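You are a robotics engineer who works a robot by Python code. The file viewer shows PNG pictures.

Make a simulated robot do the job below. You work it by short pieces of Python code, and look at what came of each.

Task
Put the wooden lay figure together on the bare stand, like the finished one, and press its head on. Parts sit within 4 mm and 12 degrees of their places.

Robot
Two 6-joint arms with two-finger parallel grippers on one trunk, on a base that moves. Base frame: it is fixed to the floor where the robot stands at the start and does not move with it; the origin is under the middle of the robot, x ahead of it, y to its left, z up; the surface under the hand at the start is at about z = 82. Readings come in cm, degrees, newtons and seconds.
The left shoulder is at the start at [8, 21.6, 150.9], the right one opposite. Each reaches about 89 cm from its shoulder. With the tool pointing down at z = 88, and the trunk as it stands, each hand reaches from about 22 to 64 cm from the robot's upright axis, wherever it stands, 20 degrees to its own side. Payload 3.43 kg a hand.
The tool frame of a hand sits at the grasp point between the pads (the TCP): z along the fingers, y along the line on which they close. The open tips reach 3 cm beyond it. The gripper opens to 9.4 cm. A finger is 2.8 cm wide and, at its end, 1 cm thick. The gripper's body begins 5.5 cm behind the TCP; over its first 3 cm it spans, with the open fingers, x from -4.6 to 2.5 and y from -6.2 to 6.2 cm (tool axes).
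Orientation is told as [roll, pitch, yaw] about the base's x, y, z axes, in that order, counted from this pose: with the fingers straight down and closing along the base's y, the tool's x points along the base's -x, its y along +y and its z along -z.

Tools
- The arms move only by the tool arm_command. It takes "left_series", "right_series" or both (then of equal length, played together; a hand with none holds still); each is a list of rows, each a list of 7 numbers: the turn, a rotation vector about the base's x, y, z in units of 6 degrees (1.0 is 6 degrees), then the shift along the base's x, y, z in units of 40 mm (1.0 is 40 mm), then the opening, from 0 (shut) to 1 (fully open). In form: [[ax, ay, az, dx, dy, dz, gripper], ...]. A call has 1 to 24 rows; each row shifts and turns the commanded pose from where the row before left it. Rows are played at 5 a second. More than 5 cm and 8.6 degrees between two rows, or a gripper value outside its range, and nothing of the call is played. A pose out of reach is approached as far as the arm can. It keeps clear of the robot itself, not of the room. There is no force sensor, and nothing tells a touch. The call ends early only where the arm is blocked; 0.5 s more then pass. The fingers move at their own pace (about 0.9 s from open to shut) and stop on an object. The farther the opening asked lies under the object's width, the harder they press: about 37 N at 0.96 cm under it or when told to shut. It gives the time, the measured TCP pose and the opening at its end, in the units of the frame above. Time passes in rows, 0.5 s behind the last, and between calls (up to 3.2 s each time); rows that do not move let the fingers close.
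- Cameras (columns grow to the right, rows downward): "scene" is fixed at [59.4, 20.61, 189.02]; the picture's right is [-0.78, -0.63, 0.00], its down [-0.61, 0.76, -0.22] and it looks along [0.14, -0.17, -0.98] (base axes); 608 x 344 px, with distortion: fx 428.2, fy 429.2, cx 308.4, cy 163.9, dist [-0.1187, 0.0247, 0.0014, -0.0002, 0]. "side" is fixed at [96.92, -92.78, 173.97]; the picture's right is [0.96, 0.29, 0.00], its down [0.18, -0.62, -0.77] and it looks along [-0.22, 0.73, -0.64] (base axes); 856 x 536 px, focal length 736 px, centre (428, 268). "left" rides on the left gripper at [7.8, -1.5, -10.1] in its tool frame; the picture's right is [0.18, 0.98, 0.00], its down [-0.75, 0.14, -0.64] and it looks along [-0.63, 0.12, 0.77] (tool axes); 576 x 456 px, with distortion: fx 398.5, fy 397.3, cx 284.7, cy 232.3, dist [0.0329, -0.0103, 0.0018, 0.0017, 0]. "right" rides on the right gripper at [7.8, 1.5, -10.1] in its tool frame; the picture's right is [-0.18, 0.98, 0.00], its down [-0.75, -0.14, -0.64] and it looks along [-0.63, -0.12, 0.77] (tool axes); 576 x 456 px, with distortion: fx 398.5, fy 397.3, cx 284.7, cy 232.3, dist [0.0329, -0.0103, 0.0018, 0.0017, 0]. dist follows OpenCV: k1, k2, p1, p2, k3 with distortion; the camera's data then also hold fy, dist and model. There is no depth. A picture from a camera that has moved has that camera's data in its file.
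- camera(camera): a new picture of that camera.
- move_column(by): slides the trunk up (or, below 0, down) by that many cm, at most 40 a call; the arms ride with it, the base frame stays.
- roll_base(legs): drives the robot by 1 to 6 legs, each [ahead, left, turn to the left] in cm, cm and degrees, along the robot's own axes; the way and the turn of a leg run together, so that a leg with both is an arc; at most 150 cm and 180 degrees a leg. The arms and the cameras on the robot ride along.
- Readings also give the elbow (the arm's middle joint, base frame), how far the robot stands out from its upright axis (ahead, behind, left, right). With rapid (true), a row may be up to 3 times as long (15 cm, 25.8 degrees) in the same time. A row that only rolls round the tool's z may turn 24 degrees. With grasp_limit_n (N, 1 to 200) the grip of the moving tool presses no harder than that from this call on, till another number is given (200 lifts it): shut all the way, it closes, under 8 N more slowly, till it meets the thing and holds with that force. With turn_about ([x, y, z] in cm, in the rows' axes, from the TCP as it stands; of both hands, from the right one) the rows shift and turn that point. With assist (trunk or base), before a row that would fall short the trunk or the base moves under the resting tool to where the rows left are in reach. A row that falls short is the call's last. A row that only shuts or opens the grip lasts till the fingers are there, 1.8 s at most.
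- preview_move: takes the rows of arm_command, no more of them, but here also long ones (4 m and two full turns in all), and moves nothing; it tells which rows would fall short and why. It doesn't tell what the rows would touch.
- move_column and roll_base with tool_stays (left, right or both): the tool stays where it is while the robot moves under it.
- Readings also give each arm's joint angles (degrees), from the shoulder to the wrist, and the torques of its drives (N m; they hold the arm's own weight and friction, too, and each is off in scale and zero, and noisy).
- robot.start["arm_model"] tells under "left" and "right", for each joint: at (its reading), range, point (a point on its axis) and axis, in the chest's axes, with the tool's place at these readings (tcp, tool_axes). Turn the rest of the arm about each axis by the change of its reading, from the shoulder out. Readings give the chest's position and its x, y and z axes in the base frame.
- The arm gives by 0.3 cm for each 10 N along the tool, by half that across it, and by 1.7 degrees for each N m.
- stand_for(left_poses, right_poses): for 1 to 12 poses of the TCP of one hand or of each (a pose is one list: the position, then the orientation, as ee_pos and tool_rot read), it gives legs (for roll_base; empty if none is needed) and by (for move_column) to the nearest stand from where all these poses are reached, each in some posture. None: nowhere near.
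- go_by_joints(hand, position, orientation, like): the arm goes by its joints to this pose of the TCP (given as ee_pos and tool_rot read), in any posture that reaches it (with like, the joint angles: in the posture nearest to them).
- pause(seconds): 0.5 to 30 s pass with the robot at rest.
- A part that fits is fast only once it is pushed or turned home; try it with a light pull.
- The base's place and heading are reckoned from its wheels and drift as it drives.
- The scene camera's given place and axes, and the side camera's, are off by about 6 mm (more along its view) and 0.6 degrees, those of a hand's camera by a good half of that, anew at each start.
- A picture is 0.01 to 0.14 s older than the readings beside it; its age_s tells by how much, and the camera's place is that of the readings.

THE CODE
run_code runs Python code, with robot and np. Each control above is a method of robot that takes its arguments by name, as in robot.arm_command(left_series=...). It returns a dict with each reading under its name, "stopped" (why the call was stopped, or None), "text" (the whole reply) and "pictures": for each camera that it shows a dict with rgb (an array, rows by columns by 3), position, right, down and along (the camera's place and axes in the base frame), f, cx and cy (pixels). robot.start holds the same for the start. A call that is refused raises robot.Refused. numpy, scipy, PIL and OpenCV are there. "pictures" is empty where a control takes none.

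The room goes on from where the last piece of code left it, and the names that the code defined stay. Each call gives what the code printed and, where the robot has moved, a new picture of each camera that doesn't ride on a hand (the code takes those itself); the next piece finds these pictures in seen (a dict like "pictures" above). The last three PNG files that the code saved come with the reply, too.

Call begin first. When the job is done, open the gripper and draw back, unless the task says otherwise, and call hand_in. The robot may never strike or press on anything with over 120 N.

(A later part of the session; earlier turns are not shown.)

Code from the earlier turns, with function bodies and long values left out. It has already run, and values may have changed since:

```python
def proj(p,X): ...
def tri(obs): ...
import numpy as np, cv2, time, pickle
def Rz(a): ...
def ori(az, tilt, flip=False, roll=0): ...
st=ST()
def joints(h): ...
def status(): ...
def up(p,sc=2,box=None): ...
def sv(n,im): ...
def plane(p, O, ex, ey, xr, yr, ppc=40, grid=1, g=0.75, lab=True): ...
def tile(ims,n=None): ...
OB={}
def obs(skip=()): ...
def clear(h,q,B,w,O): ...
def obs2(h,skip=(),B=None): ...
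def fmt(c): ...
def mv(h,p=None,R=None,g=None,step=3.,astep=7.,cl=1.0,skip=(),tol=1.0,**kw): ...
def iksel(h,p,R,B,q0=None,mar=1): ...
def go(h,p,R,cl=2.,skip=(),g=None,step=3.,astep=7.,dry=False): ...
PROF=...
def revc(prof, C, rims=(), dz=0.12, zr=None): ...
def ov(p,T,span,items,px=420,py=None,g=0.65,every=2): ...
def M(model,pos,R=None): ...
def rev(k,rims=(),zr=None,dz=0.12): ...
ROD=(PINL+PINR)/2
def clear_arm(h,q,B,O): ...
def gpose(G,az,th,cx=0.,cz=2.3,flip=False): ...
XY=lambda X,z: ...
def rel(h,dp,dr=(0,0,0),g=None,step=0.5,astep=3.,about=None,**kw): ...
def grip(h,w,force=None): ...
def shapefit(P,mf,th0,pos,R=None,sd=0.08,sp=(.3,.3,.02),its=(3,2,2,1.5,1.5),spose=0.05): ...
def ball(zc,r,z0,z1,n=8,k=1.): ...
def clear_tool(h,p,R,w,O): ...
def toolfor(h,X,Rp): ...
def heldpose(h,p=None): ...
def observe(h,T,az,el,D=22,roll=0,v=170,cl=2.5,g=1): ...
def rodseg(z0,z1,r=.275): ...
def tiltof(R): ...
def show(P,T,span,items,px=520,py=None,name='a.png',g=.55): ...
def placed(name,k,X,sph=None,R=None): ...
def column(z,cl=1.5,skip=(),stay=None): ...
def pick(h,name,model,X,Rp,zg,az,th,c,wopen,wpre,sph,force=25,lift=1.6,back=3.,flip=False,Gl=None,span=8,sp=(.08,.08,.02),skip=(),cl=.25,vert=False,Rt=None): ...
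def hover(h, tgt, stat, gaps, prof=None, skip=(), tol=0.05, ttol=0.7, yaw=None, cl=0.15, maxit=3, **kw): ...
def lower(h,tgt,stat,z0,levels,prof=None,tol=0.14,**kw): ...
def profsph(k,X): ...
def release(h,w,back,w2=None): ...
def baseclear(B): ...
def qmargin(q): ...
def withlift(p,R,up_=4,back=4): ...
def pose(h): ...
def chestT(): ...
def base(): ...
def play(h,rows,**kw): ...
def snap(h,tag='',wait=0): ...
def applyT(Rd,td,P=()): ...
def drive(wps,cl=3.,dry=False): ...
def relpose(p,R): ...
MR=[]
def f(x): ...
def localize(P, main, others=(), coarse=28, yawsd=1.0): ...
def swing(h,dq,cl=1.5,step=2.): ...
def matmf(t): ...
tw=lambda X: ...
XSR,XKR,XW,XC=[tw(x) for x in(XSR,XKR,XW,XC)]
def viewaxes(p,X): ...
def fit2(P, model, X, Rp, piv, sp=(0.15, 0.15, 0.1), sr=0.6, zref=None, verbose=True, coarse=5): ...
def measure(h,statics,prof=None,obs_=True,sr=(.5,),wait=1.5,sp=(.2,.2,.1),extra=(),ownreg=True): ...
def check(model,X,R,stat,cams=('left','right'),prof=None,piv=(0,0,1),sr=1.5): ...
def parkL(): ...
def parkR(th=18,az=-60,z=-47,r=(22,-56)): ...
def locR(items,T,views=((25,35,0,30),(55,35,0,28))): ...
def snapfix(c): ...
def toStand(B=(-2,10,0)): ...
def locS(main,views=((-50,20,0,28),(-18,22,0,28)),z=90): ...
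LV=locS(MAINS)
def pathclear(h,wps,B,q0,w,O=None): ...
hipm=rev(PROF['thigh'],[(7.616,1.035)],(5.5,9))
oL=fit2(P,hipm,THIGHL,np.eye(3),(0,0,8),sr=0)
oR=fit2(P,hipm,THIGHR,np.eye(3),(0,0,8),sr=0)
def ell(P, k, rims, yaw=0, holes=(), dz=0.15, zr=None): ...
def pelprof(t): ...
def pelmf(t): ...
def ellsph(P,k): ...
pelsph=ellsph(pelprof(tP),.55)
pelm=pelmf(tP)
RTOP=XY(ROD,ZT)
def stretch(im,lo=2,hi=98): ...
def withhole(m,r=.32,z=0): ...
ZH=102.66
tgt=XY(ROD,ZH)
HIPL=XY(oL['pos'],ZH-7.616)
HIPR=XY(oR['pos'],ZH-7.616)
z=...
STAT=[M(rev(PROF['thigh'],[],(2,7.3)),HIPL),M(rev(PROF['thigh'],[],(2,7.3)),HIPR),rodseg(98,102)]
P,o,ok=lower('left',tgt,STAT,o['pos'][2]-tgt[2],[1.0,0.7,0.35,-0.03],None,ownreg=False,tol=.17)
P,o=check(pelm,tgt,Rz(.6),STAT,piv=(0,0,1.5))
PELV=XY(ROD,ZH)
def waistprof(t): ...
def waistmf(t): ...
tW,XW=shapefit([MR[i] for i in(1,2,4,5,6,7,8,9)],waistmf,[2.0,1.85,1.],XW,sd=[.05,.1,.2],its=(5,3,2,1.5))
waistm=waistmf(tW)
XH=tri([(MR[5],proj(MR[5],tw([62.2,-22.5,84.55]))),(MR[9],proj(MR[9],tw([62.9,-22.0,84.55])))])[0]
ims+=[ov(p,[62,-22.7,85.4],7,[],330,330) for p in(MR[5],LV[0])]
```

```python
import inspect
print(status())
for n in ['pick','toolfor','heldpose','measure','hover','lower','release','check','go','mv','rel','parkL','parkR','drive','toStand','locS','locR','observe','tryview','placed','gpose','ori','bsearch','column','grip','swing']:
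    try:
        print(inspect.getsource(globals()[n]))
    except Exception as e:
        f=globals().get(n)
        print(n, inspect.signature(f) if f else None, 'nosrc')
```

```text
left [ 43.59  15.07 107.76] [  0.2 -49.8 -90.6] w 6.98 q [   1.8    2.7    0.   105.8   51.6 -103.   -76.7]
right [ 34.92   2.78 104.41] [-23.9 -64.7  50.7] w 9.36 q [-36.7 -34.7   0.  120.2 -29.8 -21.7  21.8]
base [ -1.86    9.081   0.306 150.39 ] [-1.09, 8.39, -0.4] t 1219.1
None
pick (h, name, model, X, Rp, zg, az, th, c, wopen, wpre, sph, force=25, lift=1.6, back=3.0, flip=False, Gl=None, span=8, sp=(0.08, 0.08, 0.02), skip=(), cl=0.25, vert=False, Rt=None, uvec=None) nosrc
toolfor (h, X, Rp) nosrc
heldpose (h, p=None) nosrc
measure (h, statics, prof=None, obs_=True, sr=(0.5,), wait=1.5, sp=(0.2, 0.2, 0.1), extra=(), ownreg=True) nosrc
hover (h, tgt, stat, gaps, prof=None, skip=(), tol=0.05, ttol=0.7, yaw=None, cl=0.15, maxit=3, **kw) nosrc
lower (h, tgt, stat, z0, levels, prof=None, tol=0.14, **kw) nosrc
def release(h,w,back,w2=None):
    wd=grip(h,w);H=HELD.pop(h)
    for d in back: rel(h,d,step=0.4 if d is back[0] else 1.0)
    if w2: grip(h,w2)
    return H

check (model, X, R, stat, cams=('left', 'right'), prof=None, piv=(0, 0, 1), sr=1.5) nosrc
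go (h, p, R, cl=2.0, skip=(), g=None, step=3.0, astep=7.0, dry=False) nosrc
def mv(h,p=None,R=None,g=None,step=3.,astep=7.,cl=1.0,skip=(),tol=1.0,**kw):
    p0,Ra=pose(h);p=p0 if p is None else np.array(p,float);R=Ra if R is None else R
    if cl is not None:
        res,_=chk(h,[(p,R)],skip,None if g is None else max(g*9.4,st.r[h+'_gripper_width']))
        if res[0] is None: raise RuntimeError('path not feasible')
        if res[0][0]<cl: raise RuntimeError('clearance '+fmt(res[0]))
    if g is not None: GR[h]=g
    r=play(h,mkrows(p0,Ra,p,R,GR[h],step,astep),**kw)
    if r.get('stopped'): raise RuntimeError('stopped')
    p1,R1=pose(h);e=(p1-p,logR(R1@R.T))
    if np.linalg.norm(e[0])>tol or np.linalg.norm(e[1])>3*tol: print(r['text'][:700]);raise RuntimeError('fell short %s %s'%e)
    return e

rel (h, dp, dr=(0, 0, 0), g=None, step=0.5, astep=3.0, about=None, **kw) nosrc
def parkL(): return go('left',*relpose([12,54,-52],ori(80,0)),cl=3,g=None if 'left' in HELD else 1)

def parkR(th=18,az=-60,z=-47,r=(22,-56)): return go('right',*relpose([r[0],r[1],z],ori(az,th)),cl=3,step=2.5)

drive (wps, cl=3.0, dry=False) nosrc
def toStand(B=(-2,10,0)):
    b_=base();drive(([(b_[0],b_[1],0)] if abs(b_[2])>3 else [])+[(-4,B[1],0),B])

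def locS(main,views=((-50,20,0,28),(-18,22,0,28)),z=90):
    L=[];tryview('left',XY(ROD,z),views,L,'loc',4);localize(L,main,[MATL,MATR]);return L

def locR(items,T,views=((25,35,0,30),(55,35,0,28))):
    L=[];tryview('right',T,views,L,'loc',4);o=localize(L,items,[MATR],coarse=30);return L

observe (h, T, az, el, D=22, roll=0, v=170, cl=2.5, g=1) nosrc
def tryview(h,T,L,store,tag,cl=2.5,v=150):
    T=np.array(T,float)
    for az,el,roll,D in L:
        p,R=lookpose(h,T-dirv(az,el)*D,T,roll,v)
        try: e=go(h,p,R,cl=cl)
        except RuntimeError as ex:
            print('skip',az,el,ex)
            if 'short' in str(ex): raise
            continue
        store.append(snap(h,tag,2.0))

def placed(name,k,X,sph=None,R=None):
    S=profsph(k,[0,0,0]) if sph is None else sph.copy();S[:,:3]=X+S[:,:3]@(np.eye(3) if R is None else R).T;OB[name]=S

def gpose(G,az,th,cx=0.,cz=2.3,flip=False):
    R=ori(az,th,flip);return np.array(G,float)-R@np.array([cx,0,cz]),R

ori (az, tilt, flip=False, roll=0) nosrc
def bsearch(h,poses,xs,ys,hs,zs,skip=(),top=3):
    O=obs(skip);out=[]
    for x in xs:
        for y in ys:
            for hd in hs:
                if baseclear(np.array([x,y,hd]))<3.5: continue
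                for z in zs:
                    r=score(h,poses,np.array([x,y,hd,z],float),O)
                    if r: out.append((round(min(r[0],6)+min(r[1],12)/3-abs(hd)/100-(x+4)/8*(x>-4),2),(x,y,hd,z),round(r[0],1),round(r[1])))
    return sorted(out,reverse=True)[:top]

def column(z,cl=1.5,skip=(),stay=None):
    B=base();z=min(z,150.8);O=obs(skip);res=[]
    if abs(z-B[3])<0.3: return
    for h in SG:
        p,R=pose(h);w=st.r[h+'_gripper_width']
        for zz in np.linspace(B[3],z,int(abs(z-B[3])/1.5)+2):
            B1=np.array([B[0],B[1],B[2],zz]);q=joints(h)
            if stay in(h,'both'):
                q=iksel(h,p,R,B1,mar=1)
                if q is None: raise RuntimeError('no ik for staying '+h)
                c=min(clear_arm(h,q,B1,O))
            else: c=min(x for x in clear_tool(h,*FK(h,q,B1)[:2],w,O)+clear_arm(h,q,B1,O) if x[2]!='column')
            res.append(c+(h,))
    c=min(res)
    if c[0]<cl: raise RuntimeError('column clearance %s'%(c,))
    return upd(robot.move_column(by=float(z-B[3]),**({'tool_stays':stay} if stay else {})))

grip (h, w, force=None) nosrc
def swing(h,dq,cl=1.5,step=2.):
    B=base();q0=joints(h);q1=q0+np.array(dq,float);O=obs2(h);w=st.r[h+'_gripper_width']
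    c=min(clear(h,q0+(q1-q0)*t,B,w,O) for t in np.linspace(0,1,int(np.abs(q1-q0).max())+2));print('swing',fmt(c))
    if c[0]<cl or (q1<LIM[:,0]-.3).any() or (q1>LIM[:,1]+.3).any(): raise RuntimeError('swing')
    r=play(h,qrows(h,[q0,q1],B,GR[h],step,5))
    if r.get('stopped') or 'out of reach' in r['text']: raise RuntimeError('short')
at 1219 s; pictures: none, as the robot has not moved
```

```python
import types
import dis,io
def dd(f):
    out=[]
    for i in dis.get_instructions(f):
        if i.opname.startswith(('LOAD_FAST','LOAD_GLOBAL','LOAD_CONST','LOAD_ATTR','LOAD_METHOD','LOAD_DEREF')): out.append(str(i.argval) if not isinstance(i.argval,types.CodeType) else '<c>')
        elif i.opname.startswith('STORE'): out.append('=>'+str(i.argval)+';')
        elif i.opname in('BINARY_OP','COMPARE_OP'): out.append(i.argrepr)
        elif i.opname.startswith('CALL'): out.append('()')
        elif i.opname.startswith('RETURN'): out.append('RET;')
        elif 'JUMP_IF' in i.opname: out.append('IF')
        elif i.opname=='BINARY_SUBSCR': out.append('[]')
        elif i.opname=='FOR_ITER': out.append('FOR')
    return ' '.join(out)
for f in [pick,toolfor,heldpose,measure,hover,lower,check]:
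    print(f.__name__,':',dd(f),'\n')
```

```text
pick : Gl IF np array 0 0 zg float () np array Gl float () =>Gl; np array c float () =>('c', 'Rp'); Gl @ =>G; np array X float () =>X; Rt IF ori ('az', 'th') flip () Rt =>R; X G + R c @ - =>p; vert IF np array (0, 0, 1.0) () R None None 2 [] =>u; name list skip () + =>sk; uvec IF u np array uvec float () =>u; iksel h p R base () () =>q; q IF no ik at grasp () clear h q base () wopen obs2 h sk () () =>cc; print grasp clearance fmt cc () () cc 0 [] cl 0.2 - bool(<) IF RuntimeError grasp clearance () go h p u back * + R 1.5 wopen 9.4 / ('cl', 'g') () (0.6, 0, None, None) FOR =>b_; look1 ('h', 'model') ('X', 'Rp') sp False ('sp', 'verbose') () =>a; =>o; intool a o pos [] G + () =>L; a R [] L c - @ =>d; print   L-c L c - inl %.2f o inl [] % o pos [] X - () b_ IF abs L 1 [] c 1 [] - () 0.075 bool(<) IF np linalg norm d () 0.2 bool(<) IF rel h u 0.3 * () rel h d 0.55 * u 0.3 * - () chk h pose h () 0 [] d + u b_ * + pose h () 1 [] sk () =>res; =>_; res 0 [] IF res 0 [] 0 [] cl 0.3 - bool(<) IF RuntimeError approach  str res () + () rel h d u b_ * + 0.6 ('step',) () look1 ('h', 'model') ('X', 'Rp') sp False ('sp', 'verbose') () =>a; =>o; intool a o pos [] G + () =>L; print   L-c L c - () abs L 1 [] c 1 [] - () 0.1 bool(>) IF RuntimeError not centred () a o =>o0; =>a0; ('wpre', 'wopen') 0.3 - bool(<) IF grip ('h', 'wpre') () grip h 0 force () =>w; snap h held 0.5 () =>a1; fit a1 model a1 t [] a1 R [] intool a0 o0 pos [] () @ + Rp (0.06, 0.02, 0.02) (0, 0, 1) viewaxes a1 X G + () Gl False ('sp', 'sr', 'axes', 'piv', 'verbose') () =>o1; print   closed w w in tool intool a1 o1 pos [] o1 R [] Gl @ + () tilt tiltof o1 R [] () inl %.2f o1 inl [] % () rel h 0 0 lift 0.25 ('step',) () snap h held 1.5 () =>a2; fit a2 model a2 t [] a2 R [] intool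 a1 o1 pos [] () @ + a2 R [] a1 R [] T @ o1 R [] @ (0.1, 0.1, 0) (0, 0, 1.5) Rof a2 () T Gl False ('sp', 'sr', 'axes', 'piv', 'verbose') () =>o2; print   lifted w a2 w [] in tool intool a2 o2 pos [] o2 R [] Gl @ + () tilt tiltof o2 R [] () inl %.2f o2 inl [] % () hold ('h', 'name') a2 o2 sph () Gl HELD h [] piv =>None; sv a.png tile a0 o0 a1 o1 a2 o2 x y FOR =>x; =>y; ov x y pos [] G 0.8 * + span y 380 420 () =>y; =>x; () () a2 o2 RET; =>y; =>x; 

toolfor : HELD h [] =>('H', 'Rp'); H R [] T @ =>R; np array X float () ('R', 'H') pos [] @ - R RET; 

heldpose : p IF tpose h () p t [] p R [] =>('t', 'R'); HELD h [] =>('H', 't'); ('R', 'H') pos [] @ + ('R', 'H') R [] @ RET; 

measure : HELD h [] =>H; snap h pl wait () isinstance obs_ str () IF snapfix obs_ () obs_ IF snap other h () pl () + =>P; heldpose ('h', 'P') 0 [] () =>('X', 'Rp'); P FOR =>p; list extra () prof IF ('prof', 'X') + p occl =>None; ('p', 'P') 0 [] IF ownreg IF register ('p', 'statics') () list extra () p occl =>None; P fit2 ('P', 'H') model [] ('X', 'P') 0 [] get reg 0 () - ('Rp', 'H') get piv (0, 0, 0) () ('sp', 'sr') 0 [] () RET; RuntimeError IF =>e; print   no reg p cam [] () None =>e; None =>e; 

hover : list gaps () =>gaps; 0 =>k; measure ('h', 'stat') prof kw () =>('P', 'o'); updheld ('h', 'P') o () o pos [] tgt - =>e; tiltof o R [] () =>t; yaw IF 0 wrap np degrees np arctan2 o R [] (1, 0) [] o R [] (0, 0) [] () () yaw - () =>ye; print offset e tilt t yaw err %.1f ye % () k len gaps () bool(>=) IF np hypot e None 2 () tol bool(<) IF np abs t () max () ttol 1.6 * bool(<) IF k len gaps () maxit + bool(>=) IF ('P', 'o') RET; gaps min k len gaps () 1 - () [] =>g; k 1 += =>k; np array 0 0 g () e - =>d; k 1 bool(>) IF np hypot e None 2 () 0.15 bool(<) IF d None 2 np hypot e None 2 () 0.2 bool(<) IF 0.5 0.75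 *= =>None; np abs t () max () ttol bool(>) IF np array t 0 [] t 1 [] 0 () np zeros 3 () =>dr; abs ye () 1.5 bool(>) IF ye dr 2 =>None; pose h () =>p0; =>Ra; heldpose h () 0 [] =>X; rot3 dr () =>Rn; HELD h [] get on True () =>on; False HELD h [] on =>None; chk h X Rn p0 X - @ + d + Rn Ra @ skip () =>res; =>_; on HELD h [] on =>None; res 0 [] IF res 0 [] 0 [] cl bool(<) IF RuntimeError hover clearance  res () rel h d 2 [] -0.3 bool(>) IF d (0, 0, 0.3) + d 0 [] d 1 [] d 2 [] 0.3 + dr dr any () IF X None 0.4 1.0 ('about', 'step', 'astep') () rel h (0, 0, -0.3) 0.3 ('step',) () 

lower : =>('ims', 'z0'); =>z; levels FOR =>lv; rel h 0 0 ('lv', 'z') - 0.15 ('step',) () lv =>z; measure ('h', 'stat') prof kw () =>('P', 'o'); o pos [] tgt - =>e; print level lv offset e tilt tiltof o R [] () slip P 0 [] R [] T o pos [] P 0 [] get reg 0 () + P 0 [] t [] - @ HELD h [] pos [] - () e 2 [] max lv 0 () tol + bool(>) IF print JAM? () ('P', 'o') False RET; P o True RET; 

check : cams c FOR =>c; snap c chk ('c', 'cams') 0 [] bool(==) IF 1.5 0 () =>P; =>c; P FOR =>p; prof IF ('prof', 'X') p occl =>None; register ('p', 'stat') () p occl =>None; fit2 ('P', 'model') np array X float () ('R', 'piv') (0.2, 0.2, 0.2) sr () =>o; print placed offset o pos [] X - tilt tiltof o R [] () () ('P', 'o') RET; =>c; RuntimeError IF print no reg ()
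at 1219 s; pictures: none, as the robot has not moved
```

```python
import time
print(XW,XC,XH,PELV,RTOP)
cW=[0.9,0,2.4]
for B in [(-2,10,0,150.4),(-4,20,0,150.4),(-4,30,0,150.4),(-8,30,0,150.4)]:
  for az in (0,20,40,60):
    out=[]
    for z in (119.5,113,107):
        p,R=gpose(XY(ROD,z),az,48,cW[0],cW[2])
        q=iksel('right',p,R,np.array(B,float))
        out.append(None if q is None else (round(qmargin(q)),fmt(clear('right',q,np.array(B,float),4,obs()))))
    print(B,az,out)
```

```text
[ 68.962 -21.42   83.001] [ 79.878 -18.585  83.   ] [ 62.151 -22.818  85.608] [ 42.808   7.973 102.66 ] [ 42.808   7.973 117.2  ]
(-2, 10, 0, 150.4) 0 [(10, '2.4 tip-/rod'), (17, '1.7 tip-/rod'), (24, '-0.1 tip+/pelvis')]
(-2, 10, 0, 150.4) 20 [(5, '2.4 tip+/rod'), (12, '1.7 tip+/rod'), (21, '0.0 tip+/pelvis')]
(-2, 10, 0, 150.4) 40 [(6, '2.4 tip+/rod'), (13, '1.7 tip+/rod'), (21, '0.2 tip+/pelvis')]
(-2, 10, 0, 150.4) 60 [(11, '2.4 tip+/rod'), (18, '1.7 tip+/rod'), (26, '0.5 tip+/pelvis')]
(-4, 20, 0, 150.4) 0 [(3, '2.4 tip+/rod'), (11, '1.7 tip-/rod'), (19, '-0.1 tip+/pelvis')]
(-4, 20, 0, 150.4) 20 [(2, '2.4 tip-/rod'), (10, '1.7 tip+/rod'), (18, '0.0 tip+/pelvis')]
(-4, 20, 0, 150.4) 40 [(6, '2.4 tip+/rod'), (14, '1.7 tip+/rod'), (22, '0.2 tip+/pelvis')]
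(-4, 20, 0, 150.4) 60 [(7, '2.4 tip+/rod'), (16, '1.7 tip+/rod'), (24, '0.5 tip+/pelvis')]
(-4, 30, 0, 150.4) 0 [None, (8, '1.7 tip+/rod'), (16, '-0.1 tip+/pelvis')]
(-4, 30, 0, 150.4) 20 [(3, '2.4 tip+/rod'), (10, '1.7 tip-/rod'), (19, '0.0 tip+/pelvis')]
(-4, 30, 0, 150.4) 40 [(9, '2.4 tip+/rod'), (17, '1.7 tip-/rod'), (25, '0.2 tip+/pelvis')]
(-4, 30, 0, 150.4) 60 [None, (6, '1.7 tip+/rod'), (13, '0.5 tip+/pelvis')]
(-8, 30, 0, 150.4) 0 [(7, '2.4 tip-/rod'), (14, '1.7 tip+/rod'), (22, '-0.1 tip+/pelvis')]
(-8, 30, 0, 150.4) 20 [(9, '2.4 tip-/rod'), (16, '1.7 tip-/rod'), (24, '0.0 tip+/pelvis')]
(-8, 30, 0, 150.4) 40 [(11, '2.4 tip-/rod'), (21, '1.7 tip+/rod'), (30, '0.2 tip+/pelvis')]
(-8, 30, 0, 150.4) 60 [(1, '2.4 tip-/rod'), (9, '1.7 tip+/rod'), (16, '0.5 tip+/pelvis')]
at 1219 s; pictures: none, as the robot has not moved
```

```python
print(parkL());print(parkR())
drive([(-4,10,0),(-4,-38,0),(-4,-38,22)])
print(go('right',[58,-46,112],ori(30,25),cl=4));column(138)
status()
sv('a.png',seen['side']['rgb']) if False else None
```

```text
(array([ 0.087, -0.145,  0.22 ]), array([ 0.116,  0.082, -0.221]))
(array([-0.087, -0.04 ,  0.12 ]), array([-0.086, -0.05 , -0.216]))
drive clearance (np.float64(6.615805442071757), 'base', 'legs')
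base [ -4.23  -38.271  21.695 150.4  ] []
(array([-0.012, -0.092, -0.02 ]), array([-0.05 ,  0.087, -0.016]))
left [-12.11  15.92  86.13] [  0.   -0.3 100.6] w 9.37 q [  82.8   -4.4    0.   109.5   -0.1 -105.    -3. ]
right [ 57.81 -47.57  99.78] [  0.  -24.9  29.1] w 9.36 q [  14.4   12.1    0.   111.8    9.5 -100.6  -19. ]
base [ -4.27  -38.242  21.695 138.34 ] [-4.56, -38.78, 20.9] t 1247.9
at 1248 s; pictures: scene, side
```

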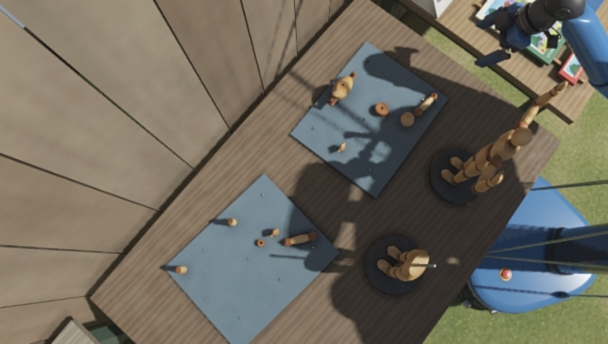

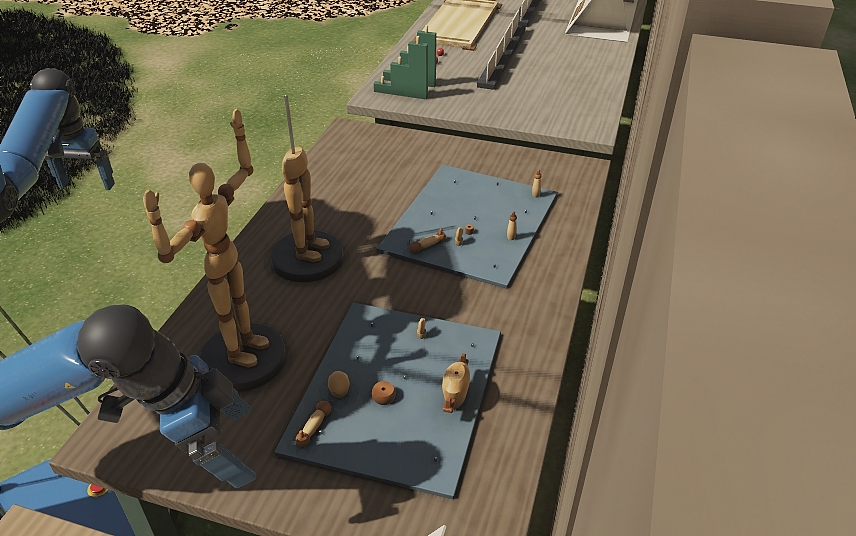

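```python
L=locR([M(waistm,XW)],XY(XW,84),views=((35,35,0,30),(65,35,0,28)))
status()
for B in [(-4,-38,22),(-4,-42,22),(-4,-46,30),(-4,-50,30)]:
 for z in (122,126,130):
  out=[]
  for az in (20,35,50,65,80):
    p,R=gpose(XY(XW,83.96),az,46,0.9,2.4)
    BB=np.array(list(B)+[z],float)
    q=iksel('right',p,R,BB)
    out.append(None if q is None else (az,round(qmargin(q)),fmt(min(clear_arm('right',q,BB,obs(('waist',))))),fmt(min([c for c in clear_tool('right',p,R,5,obs(('waist',))) if c[2]!='table']))))
  print(B,z,round(baseclear(np.array(B,float)),1),out)
```

```text
skip 35 35 goal clearance 0.7 fore/fig
  coarse [0.405 0.132] inl 0.83 n 176
  yaw -0.7861601925439529 inl 0.82 n 89
drift [ 0.285 -0.374  0.   ] yaw -0.6656331795782082 inl 0.82 sd [0.011 0.017 0.168]
left [-12.1   15.91  86.08] [  0.   -0.3 100.6] w 9.37 q [  82.8   -4.4    0.   109.5   -0.1 -104.9   -3. ]
right [ 64.68 -33.38  94.51] [ -5.3 -26.4  76. ] w 9.36 q [  4.6  27.5   0.   77.9  19.7 -86.9 -56.4]
base [ -4.349 -38.721  22.361 138.34 ] [-4.56, -38.78, 20.9] t 1251.9
(-4, -38, 22) 122 6.6 [(20, 47, '3.4 upper/table', '0.2 body/head'), (35, 48, '3.3 upper/table', '0.3 body/head'), (50, 45, '2.8 upper/neigh', '-0.1 fin+/head'), (65, 40, '3.3 upper/neigh', '-0.1 fin+/head'), (80, 34, '5.3 upper/neigh', '0.6 fin+/head')]
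(-4, -38, 22) 126 6.6 [(20, 51, '4.0 fore/fig', '0.2 body/head'), (35, 51, '5.3 upper/neigh', '0.3 body/head'), (50, 51, '4.8 upper/neigh', '-0.1 fin+/head'), (65, 46, '5.6 upper/neigh', '-0.1 fin+/head'), (80, 36, '8.0 upper/neigh', '0.6 fin+/head')]
(-4, -38, 22) 130 6.6 [(20, 45, '4.0 fore/fig', '0.2 body/head'), (35, 44, '7.6 fore/fig', '0.3 body/head'), (50, 47, '7.5 upper/neigh', '-0.1 fin+/head'), (65, 41, '8.5 upper/neigh', '-0.1 fin+/head'), (80, 28, '10.8 elbow/fig', '0.6 fin+/head')]
(-4, -42, 22) 122 7.1 [(20, 49, '4.0 upper/neigh', '0.2 body/head'), (35, 50, '2.4 upper/neigh', '0.3 body/head'), (50, 48, '1.9 upper/neigh', '-0.1 fin+/head'), (65, 44, '2.6 upper/neigh', '-0.1 fin+/head'), (80, 37, '4.9 upper/neigh', '0.6 fin+/head')]
(-4, -42, 22) 126 7.1 [(20, 50, '4.4 fore/fig', '0.2 body/head'), (35, 48, '4.6 upper/neigh', '0.3 body/head'), (50, 50, '4.2 upper/neigh', '-0.1 fin+/head'), (65, 43, '5.3 upper/neigh', '-0.1 fin+/head'), (80, 31, '8.1 upper/neigh', '0.6 fin+/head')]
(-4, -42, 22) 130 7.1 [(20, 43, '4.4 fore/fig', '0.2 body/head'), (35, 41, '7.5 upper/neigh', '0.3 body/head'), (50, 43, '7.3 upper/neigh', '-0.1 fin+/head'), (65, 36, '8.6 upper/neigh', '-0.1 fin+/head'), (80, 21, '11.0 elbow/neigh', '0.6 fin+/head')]
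(-4, -46, 30) 122 5.5 [(20, 48, '2.7 upper/neigh', '0.2 body/head'), (35, 49, '1.1 upper/neigh', '0.3 body/head'), (50, 48, '0.5 upper/neigh', '-0.1 fin+/head'), (65, 44, '1.2 upper/neigh', '-0.1 fin+/head'), (80, 38, '3.1 upper/neigh', '0.6 fin+/head')]
(-4, -46, 30) 126 5.5 [(20, 51, '4.7 fore/fig', '0.2 body/head'), (35, 49, '3.2 upper/neigh', '0.3 body/head'), (50, 51, '2.8 upper/neigh', '-0.1 fin+/head'), (65, 47, '3.8 upper/neigh', '-0.1 fin+/head'), (80, 36, '6.1 upper/neigh', '0.6 fin+/head')]
(-4, -46, 30) 130 5.5 [(20, 45, '4.7 fore/fig', '0.2 body/head'), (35, 42, '6.1 upper/neigh', '0.3 body/head'), (50, 44, '5.9 upper/neigh', '-0.1 fin+/head'), (65, 40, '7.1 upper/neigh', '-0.1 fin+/head'), (80, 28, '9.5 elbow/neigh', '0.6 fin+/head')]
(-4, -50, 30) 122 5.3 [(20, 50, '2.7 upper/neigh', '0.2 body/head'), (35, 52, '0.9 upper/neigh', '0.3 body/head'), (50, 51, '0.3 upper/neigh', '-0.1 fin+/head'), (65, 46, '1.3 upper/neigh', '-0.1 fin+/head'), (80, 36, '3.4 upper/neigh', '0.6 fin+/head')]
(-4, -50, 30) 126 5.3 [(20, 45, '4.9 fore/fig', '0.2 body/head'), (35, 46, '3.5 upper/neigh', '0.3 body/head'), (50, 46, '3.1 upper/neigh', '-0.1 fin+/head'), (65, 41, '4.3 upper/neigh', '-0.1 fin+/head'), (80, 29, '6.9 upper/neigh', '0.6 fin+/head')]
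(-4, -50, 30) 130 5.3 [(20, 38, '4.9 fore/fig', '0.2 body/head'), (35, 39, '6.7 upper/neigh', '0.3 body/head'), (50, 40, '6.5 upper/neigh', '-0.1 fin+/head'), (65, 33, '8.0 upper/neigh', '-0.1 fin+/head'), (80, 19, '10.1 elbow/neigh', '0.6 fin+/head')]
at 1252 s; pictures: scene, side
```

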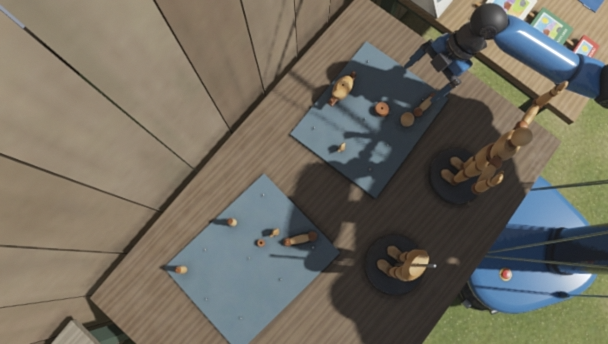

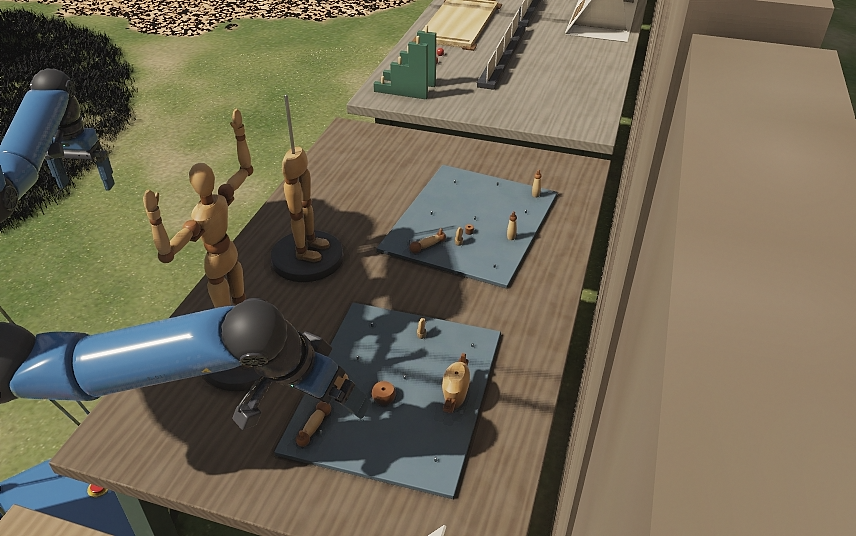

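```python
print(OB['head'],OB['uarmR'],OB['chest'])
for B in [(-4.35,-38.7,22.4),(-4,-42,35),(-4,-38,40)]:
 for z in (122,126,130):
  out=[]
  for az in (80,90,100,110):
    p,R=gpose(XY(XW,83.96),az,46,0.9,2.4)
    BB=np.array(list(B)+[z],float)
    q=iksel('right',p,R,BB)
    out.append(None if q is None else (az,round(qmargin(q)),fmt(min(clear_arm('right',q,BB,obs(('waist',))))),fmt(min([c for c in clear_tool('right',p,R,5,obs(('waist',))) if c[2]!='table']))))
  print(B,z,round(baseclear(np.array(B,float)),1),out)
sv('a.png',up(L[0]))
```

```text
[[ 62.1 -22.9  84.5   1.8]
 [ 62.1 -22.9  86.2   1.8]] [[ 60.7   -26.9    84.      1.3  ]
 [ 60.643 -27.814  84.043   1.3  ]
 [ 60.586 -28.729  84.086   1.3  ]
 [ 60.529 -29.643  84.129   1.3  ]
 [ 60.471 -30.557  84.171   1.3  ]
 [ 60.414 -31.471  84.214   1.3  ]
 [ 60.357 -32.386  84.257   1.3  ]
 [ 60.3   -33.3    84.3     1.3  ]] [[ 79.892 -19.885  84.5     2.2  ]
 [ 79.892 -19.885  87.4     2.2  ]
 [ 79.864 -17.285  84.5     2.2  ]
 [ 79.864 -17.285  87.4     2.2  ]
 [ 79.931 -23.585  87.3     1.2  ]
 [ 79.922 -22.676  87.3     1.2  ]
 [ 79.912 -21.767  87.3     1.2  ]
 [ 79.902 -20.858  87.3     1.2  ]
 [ 79.893 -19.949  87.3     1.2  ]
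 [ 79.883 -19.04   87.3     1.2  ]
 [ 79.873 -18.131  87.3     1.2  ]
 [ 79.863 -17.222  87.3     1.2  ]
 [ 79.854 -16.313  87.3     1.2  ]
 [ 79.844 -15.404  87.3     1.2  ]
 [ 79.834 -14.495  87.3     1.2  ]
 [ 79.824 -13.586  87.3     1.2  ]]
(-4.35, -38.7, 22.4) 122 7.0 [(80, 35, '5.4 upper/neigh', '0.6 fin+/head'), (90, 31, '7.3 upper/neigh', '1.0 fin+/head'), (100, 15, '10.5 upper/fig', '1.1 fin+/head'), None]
(-4.35, -38.7, 22.4) 126 7.0 [(80, 35, '8.2 upper/neigh', '0.6 fin+/head'), (90, 23, '10.5 elbow/neigh', '1.0 fin+/head'), (100, -1, '7.6 upper/fig', '1.1 fin+/head'), None]
(-4.35, -38.7, 22.4) 130 7.0 [(80, 26, '10.7 elbow/fig', '0.6 fin+/head'), (90, 10, '8.7 elbow/fig', '1.0 fin+/head'), None, None]
(-4, -42, 35) 122 5.1 [(80, 31, '3.1 upper/neigh', '0.6 fin+/head'), (90, 27, '4.4 upper/neigh', '1.0 fin+/head'), (100, 23, '6.6 upper/neigh', '1.1 fin+/head'), (110, 20, '10.2 upper/neigh', '1.3 fin+/head')]
(-4, -42, 35) 126 5.1 [(80, 36, '5.6 upper/neigh', '0.6 fin+/head'), (90, 32, '7.1 upper/neigh', '1.0 fin+/head'), (100, 28, '9.7 upper/neigh', '1.1 fin+/head'), (110, 10, '8.3 upper/fig', '1.3 fin+/head')]
(-4, -42, 35) 130 5.1 [(80, 41, '8.6 upper/neigh', '0.6 fin+/head'), (90, 31, '10.3 elbow/neigh', '1.0 fin+/head'), (100, 17, '9.0 upper/fig', '1.1 fin+/head'), None]
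(-4, -38, 40) 122 4.1 [(80, 26, '3.8 upper/table', '0.6 fin+/head'), (90, 21, '5.4 upper/neigh', '1.0 fin+/head'), (100, 17, '6.9 upper/neigh', '1.1 fin+/head'), (110, 13, '9.1 elbow/table', '1.3 fin+/head')]
(-4, -38, 40) 126 4.1 [(80, 31, '6.5 upper/neigh', '0.6 fin+/head'), (90, 26, '7.6 upper/neigh', '1.0 fin+/head'), (100, 21, '9.4 upper/neigh', '1.1 fin+/head'), (110, 18, '7.7 upper/fig', '1.3 fin+/head')]
(-4, -38, 40) 130 4.1 [(80, 36, '8.9 upper/neigh', '0.6 fin+/head'), (90, 31, '10.3 upper/neigh', '1.0 fin+/head'), (100, 26, '8.1 upper/fig', '1.1 fin+/head'), (110, 16, '5.5 upper/fig', '1.3 fin+/head')]
at 1252 s; pictures: a.png
```

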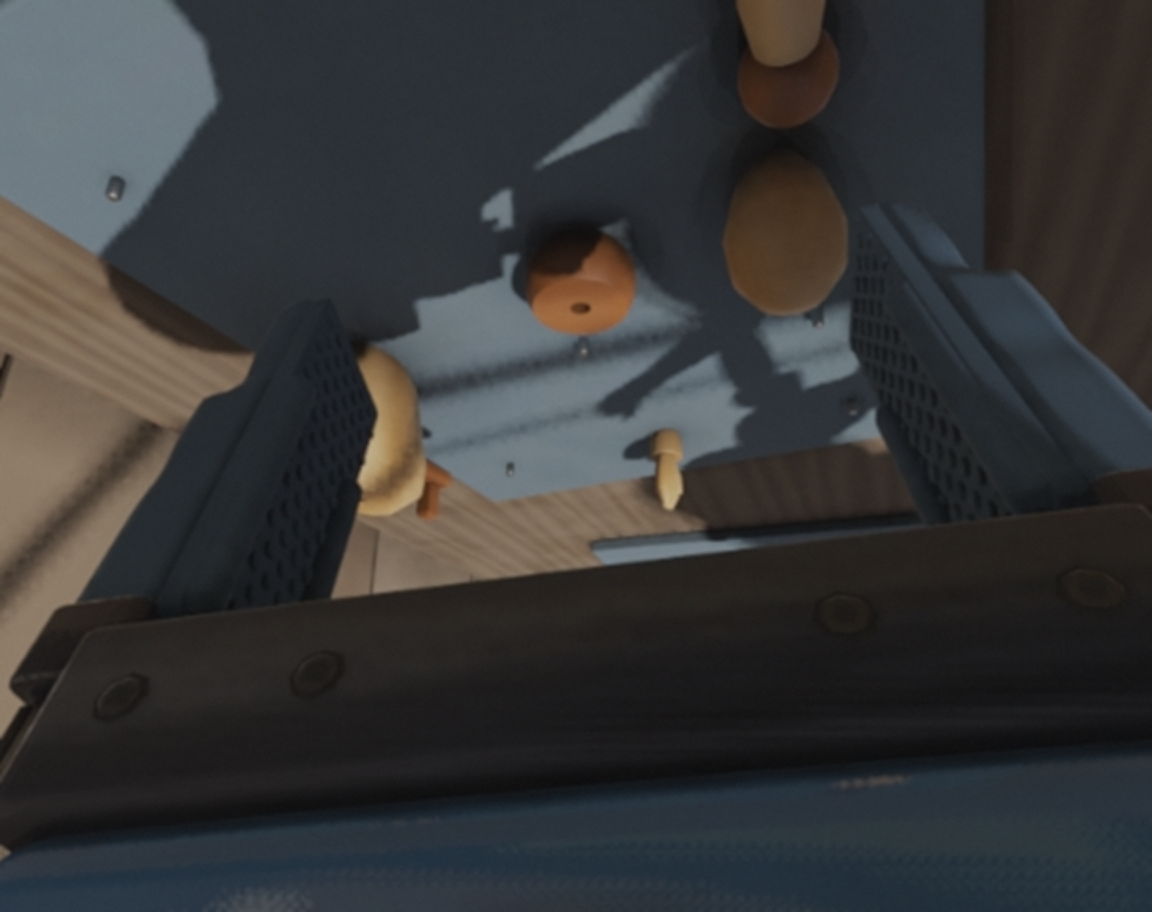

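```python
column(124,stay='right');status()
sphW=profsph('waist',[0,0,0]);print(sphW)
cW=[0.9,0,2.4]
p,R=gpose(XY(XW,83.96),88,46,0.9,2.4)
print([fmt(c) for c in sorted(clear_tool('right',p,R,4.8,obs(('waist',))))[:4]])
```

```text
left [-12.08  15.7   71.79] [  0.   -0.3 100.6] w 9.37 q [  82.7   -4.3    0.   110.    -0.1 -105.5   -3. ]
right [ 64.7  -33.45  94.54] [ -5.3 -26.4  76. ] w 9.36 q [   4.6   35.8    0.    91.6   20.6 -107.5  -48.8]
base [ -4.286 -38.839  22.361 123.87 ] [-4.57, -38.78, 20.9] t 1254.6
[[0.    0.    0.2   0.35 ]
 [0.    0.    0.4   0.55 ]
 [0.    0.    0.6   0.75 ]
 [0.    0.    0.8   0.95 ]
 [0.    0.    1.    1.073]
 [0.    0.    1.2   0.873]
 [0.    0.    1.4   0.673]
 [0.    0.    1.6   0.473]
 [0.    0.    1.8   0.273]]
['0.2 tip+/table', '0.2 tip-/table', '1.0 fin+/head', '1.6 tip+/head']
at 1255 s; pictures: scene, side
```

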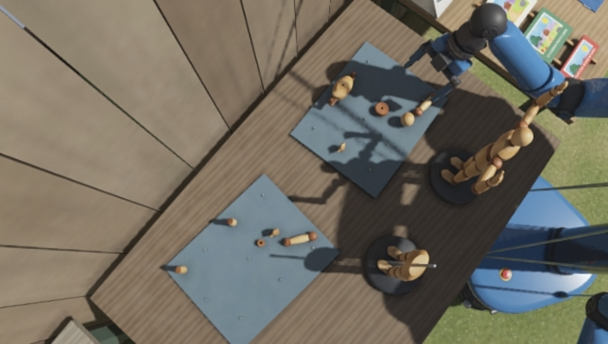

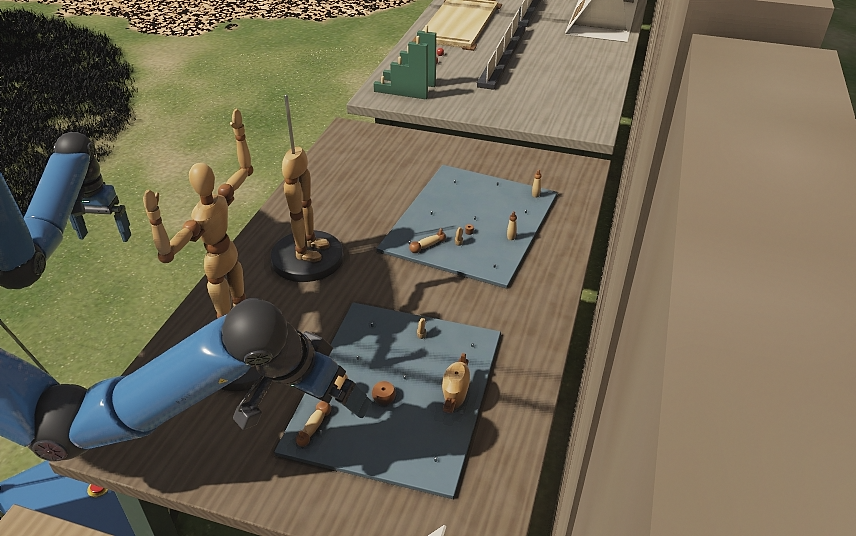

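```python
sphW=np.array([[.92*np.cos(a),.92*np.sin(a),.96,.95] for a in np.arange(8)*np.pi/4])
a2,o2=pick('right','waist',waistm,XW,np.eye(3),0.96,88,46,cW,4.9,4.3,sphW,force=25,lift=1.6,back=3.0,span=8)
status()
```

```text
grasp clearance 0.2 tip+/table
Traceback (most recent call last):
  File "code125", line 2, in <module>
    a2,o2=pick('right','waist',waistm,XW,np.eye(3),0.96,88,46,cW,4.9,4.3,sphW,force=25,lift=1.6,back=3.0,span=8)
          ~~~~^^^^^^^^^^^^^^^^^^^^^^^^^^^^^^^^^^^^^^^^^^^^^^^^^^^^^^^^^^^^^^^^^^^^^^^^^^^^^^^^^^^^^^^^^^^^^^^^^^
RuntimeError: goal clearance -0.7 tip+/head
at 1255 s; pictures: none, as the robot has not moved
```

```python
grip('right',4.9)
try:
    a2,o2=pick('right','waist',waistm,XW,np.eye(3),0.96,88,46,cW,4.9,4.3,sphW,force=25,lift=1.6,back=3.0,span=8)
except RuntimeError as e: print(e)
status()
```

```text
grasp clearance 0.2 tip+/table
  L-c [0.015 0.106 2.816] inl 0.70 [-0.059 -0.001  0.009]
  L-c [-0.012  0.031  0.579] inl 0.79 [-0.111  0.027  0.013]
  L-c [-0.01   0.007 -0.026] inl 0.78 [-0.029  0.043  0.025]
  closed w 3.58 in tool [0.828 0.004 2.334] tilt [-0.003 -0.025] inl 0.75
  lifted w 3.58 in tool [0.823 0.023 2.333] tilt [0.046 0.139] inl 0.68
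left [-12.09  15.7   71.74] [  0.   -0.3 100.6] w 9.37 q [  82.8   -4.3    0.   109.9   -0.1 -105.4   -3. ]
right [ 69.32 -24.74  87.9 ] [  0.  -46.1  86.1] w 3.58 q [  4.5  44.1   0.   55.8  42.9 -82.8 -68.8]
base [ -4.296 -38.84   22.361 123.87 ] [-4.56, -38.78, 20.9] t 1274.2
at 1274 s; pictures: scene, side, a.png
```

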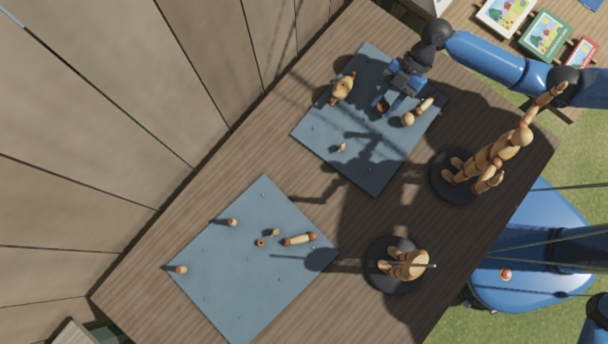

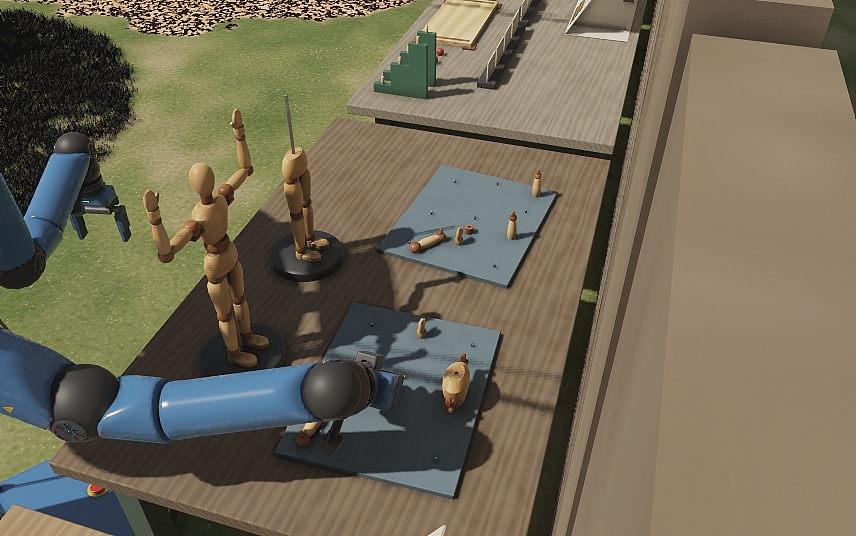

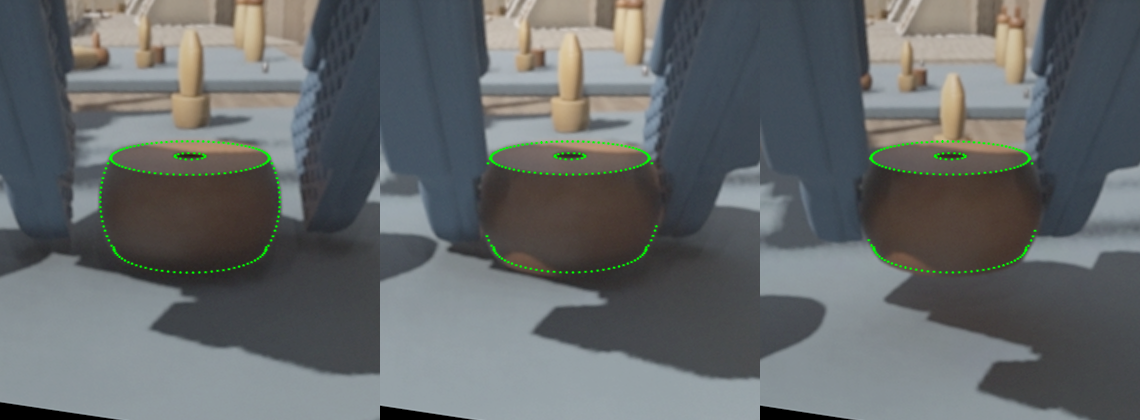

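```python
p,R=pose('right')
print(mv('right',p+[0,0,7],cl=0.3,step=1.5))
print(go('right',[68,-48,100],ori(30,46),cl=3))
column(150.4)
print(parkR(46,-60,-42,(28,-62)))
status()
toStand((-2,12,0));status()
```

```text
(array([0.087, 0.102, 0.17 ]), array([-0.203, -0.061,  0.028]))
Traceback (most recent call last):
  File "code127", line 3, in <module>
    print(go('right',[68,-48,100],ori(30,46),cl=3))
          ~~^^^^^^^^^^^^^^^^^^^^^^^^^^^^^^^^^^^^^^
RuntimeError: goal clearance -2.6 upper/neigh
at 1276 s; pictures: scene, side
```

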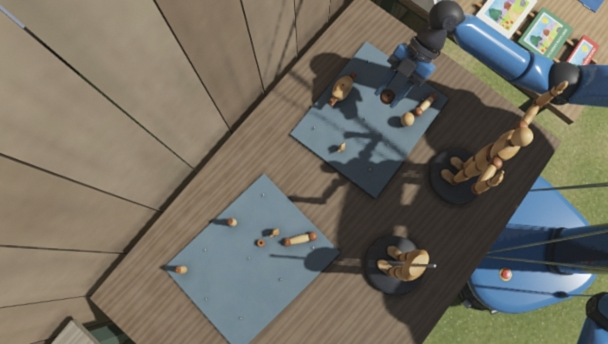

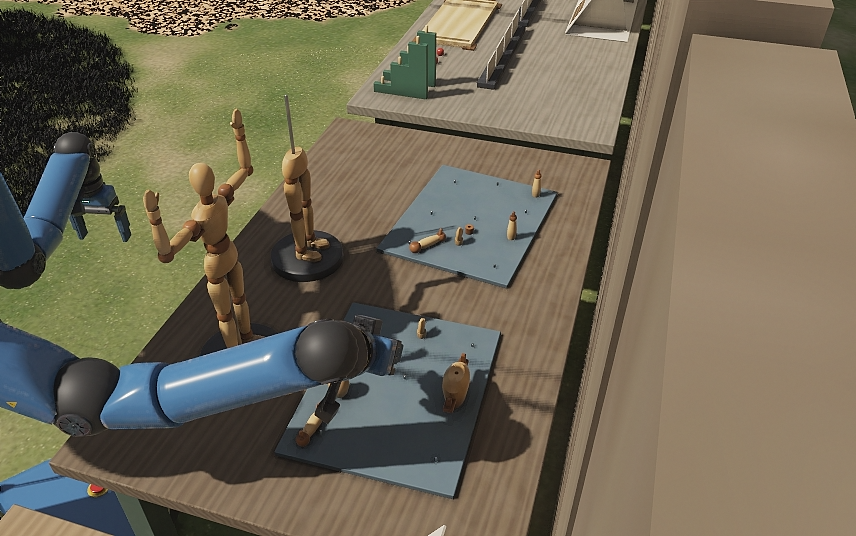

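```python
status()
column(131,cl=3)
swing('right',[-15,0,0,0,0,0,0],cl=3)
column(150.4,cl=3)
status()
print(parkR(46,-60,-42,(28,-62)))
status()
toStand((-2,12,0));status()
```

```text
left [-12.09  15.7   71.74] [  0.   -0.3 100.6] w 9.37 q [  82.8   -4.3    0.   109.9   -0.1 -105.4   -3. ]
right [ 69.41 -24.64  95.07] [ -0.1 -45.9  86.2] w 3.58 q [  4.5  46.4   0.   64.3  42.5 -90.7 -61.5]
base [ -4.306 -38.84   22.361 123.87 ] [-4.57, -38.78, 20.9] t 1275.7
swing -1.4 elbow/fig
Traceback (most recent call last):
  File "code128", line 3, in <module>
    swing('right',[-15,0,0,0,0,0,0],cl=3)
    ~~~~~^^^^^^^^^^^^^^^^^^^^^^^^^^^^^^^^
  File "code81", line 5, in swing
    if c[0]<cl or (q1<LIM[:,0]-.3).any() or (q1>LIM[:,1]+.3).any(): raise RuntimeError('swing')
                                                                    ^^^^^^^^^^^^^^^^^^^^^^^^^^^
RuntimeError: swing
at 1277 s; pictures: scene, side
```

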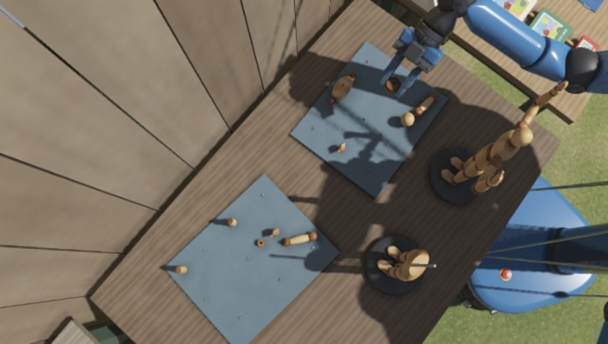

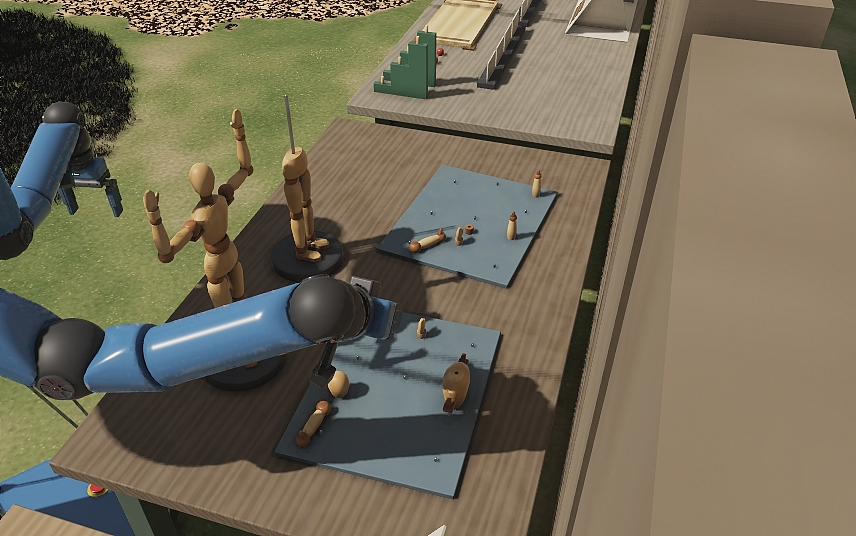

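```python
swing('right',[15,0,0,0,0,0,0],cl=3)
column(150.4,cl=3)
status()
print(parkR(46,-60,-42,(28,-62)))
status()
toStand((-2,12,0));status()
```

```text
swing -1.1 fore/neigh
Traceback (most recent call last):
  File "code129", line 1, in <module>
    swing('right',[15,0,0,0,0,0,0],cl=3)
    ~~~~~^^^^^^^^^^^^^^^^^^^^^^^^^^^^^^^
  File "code81", line 5, in swing
    if c[0]<cl or (q1<LIM[:,0]-.3).any() or (q1>LIM[:,1]+.3).any(): raise RuntimeError('swing')
                                                                    ^^^^^^^^^^^^^^^^^^^^^^^^^^^
RuntimeError: swing
at 1277 s; pictures: none, as the robot has not moved
```

```python
B=base();q0=joints('right');O=obs2('right')
for z in (131,135,140,145,150):
    B1=B.copy();B1[3]=z
    print(z,[(d,fmt(clear('right',q0+np.array([d,0,0,0,0,0,0]),B1,3.6,O))) for d in (0,4,8,12,16,20)])
print(OB['neigh'].round(1))
```

```text
131 [(0, '7.2 elbow/fig'), (4, '8.3 fore/neigh'), (8, '4.9 fore/neigh'), (12, '1.5 fore/neigh'), (16, '-1.6 fore/neigh'), (20, '-4.1 fore/neigh')]
135 [(0, '6.6 elbow/fig'), (4, '9.3 elbow/fig'), (8, '6.6 fore/neigh'), (12, '3.5 cam/neigh'), (16, '-0.5 cam/neigh'), (20, '-4.5 cam/neigh')]
140 [(0, '6.8 elbow/fig'), (4, '9.4 elbow/fig'), (8, '9.4 fore/neigh'), (12, '4.4 cam/neigh'), (16, '0.7 cam/neigh'), (20, '-2.5 cam/neigh')]
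145 [(0, '6.7 elbow/fig'), (4, '9.4 elbow/fig'), (8, '11.9 elbow/fig'), (12, '6.8 cam/neigh'), (16, '3.8 cam/neigh'), (20, '1.4 cam/neigh')]
150 [(0, '7.7 elbow/fig'), (4, '10.2 elbow/fig'), (8, '12.6 elbow/fig'), (12, '14.5 body/wall'), (16, '8.7 cam/neigh'), (20, '6.0 cam/neigh')]
[[  32.  -61.   82.    9.]
 [  32.  -70.   82.    9.]
 [  32.  -80.   82.    9.]
 [  32.  -90.   82.    9.]
 [  32. -100.   82.    9.]
 [  40.  -61.   82.    9.]
 [  40.  -70.   82.    9.]
 [  40.  -80.   82.    9.]
 [  40.  -90.   82.    9.]
 [  40. -100.   82.    9.]
 [  48.  -61.   82.    9.]
 [  48.  -70.   82.    9.]
 [  48.  -80.   82.    9.]
 [  48.  -90.   82.    9.]
 [  48. -100.   82.    9.]
 [  56.  -61.   82.    9.]
 [  56.  -70.   82.    9.]
 [  56.  -80.   82.    9.]
 [  56.  -90.   82.    9.]
 [  56. -100.   82.    9.]
 [  64.  -61.   82.    9.]
 [  64.  -70.   82.    9.]
 [  64.  -80.   82.    9.]
 [  64.  -90.   82.    9.]
 [  64. -100.   82.    9.]
 [  68.  -62.   88.    8.]
 [  68.  -62.   98.    8.]
 [  68.  -62.  108.    8.]
 [  68.  -75.   88.    8.]
 [  68.  -75.   98.    8.]
 [  68.  -75.  108.    8.]
 [  76.  -62.   88.    8.]
 [  76.  -62.   98.    8.]
 [  76.  -62.  108.    8.]
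 [  76.  -75.   88.    8.]
 [  76.  -75.   98.    8.]
 [  76.  -75.  108.    8.]
 [  84.  -62.   88.    8.]
 [  84.  -62.   98.    8.]
 [  84.  -62.  108.    8.]
 [  84.  -75.   88.    8.]
 [  84.  -75.   98.    8.]
 [  84.  -75.  108.    8.]
 [  92.  -62.   88.    8.]
 [  92.  -62.   98.    8.]
 [  92.  -62.  108.    8.]
 [  92.  -75.   88.    8.]
 [  92.  -75.   98.    8.]
 [  92.  -75.  108.    8.]]
at 1277 s; pictures: none, as the robot has not moved
```

```python
swing('right',[4,0,0,0,0,0,0],cl=3)
column(150.4,cl=3)
status()
print(parkR(46,-60,-42,(28,-62)))
status()
toStand((-2,12,0));status()
```

```text
swing 7.4 elbow/fig
left [-12.19  15.79  98.51] [  0.   -0.2 100.6] w 9.37 q [  82.9   -4.3    0.   110.2   -0.1 -105.8   -3.1]
right [ 71.48 -28.78 121.74] [  0.  -46.   82.4] w 3.58 q [  8.6  46.7   0.   64.2  42.7 -91.1 -61.6]
base [ -4.268 -38.769  22.361 150.3  ] [-4.57, -38.78, 20.9] t 1281.2
(array([-0.105,  0.144,  0.03 ]), array([ 0.165, -0.128,  0.005]))
left [-12.15  15.8   98.72] [  0.   -0.3 100.6] w 9.37 q [  82.8   -4.3    0.   110.3   -0.1 -105.9   -3.1]
right [ 43.94 -86.74 108.33] [  0.3 -46.  -39.4] w 3.58 q [ 65.7  -6.4   0.  118.7   4.5 -66.5  -5.6]
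base [ -4.307 -38.81   22.361 150.3  ] [-4.57, -38.78, 20.9] t 1290.8
drive clearance (np.float64(6.957659550277306), 'base', 'legs')
base [ -2.879  11.187   0.473 150.36 ] []
left [11.6  64.71 98.67] [ 0.1 -0.2 78.8] w 9.37 q [  82.8   -4.3    0.   110.3   -0.1 -105.9   -3.1]
right [ 25.19 -51.57 108.34] [  0.2 -46.  -61.3] w 3.58 q [ 65.7  -6.4   0.  118.7   4.5 -66.5  -5.6]
base [ -2.879  11.187   0.473 150.36 ] [-1.47, 11.33, -0.9] t 1297.9
at 1298 s; pictures: scene, side
```

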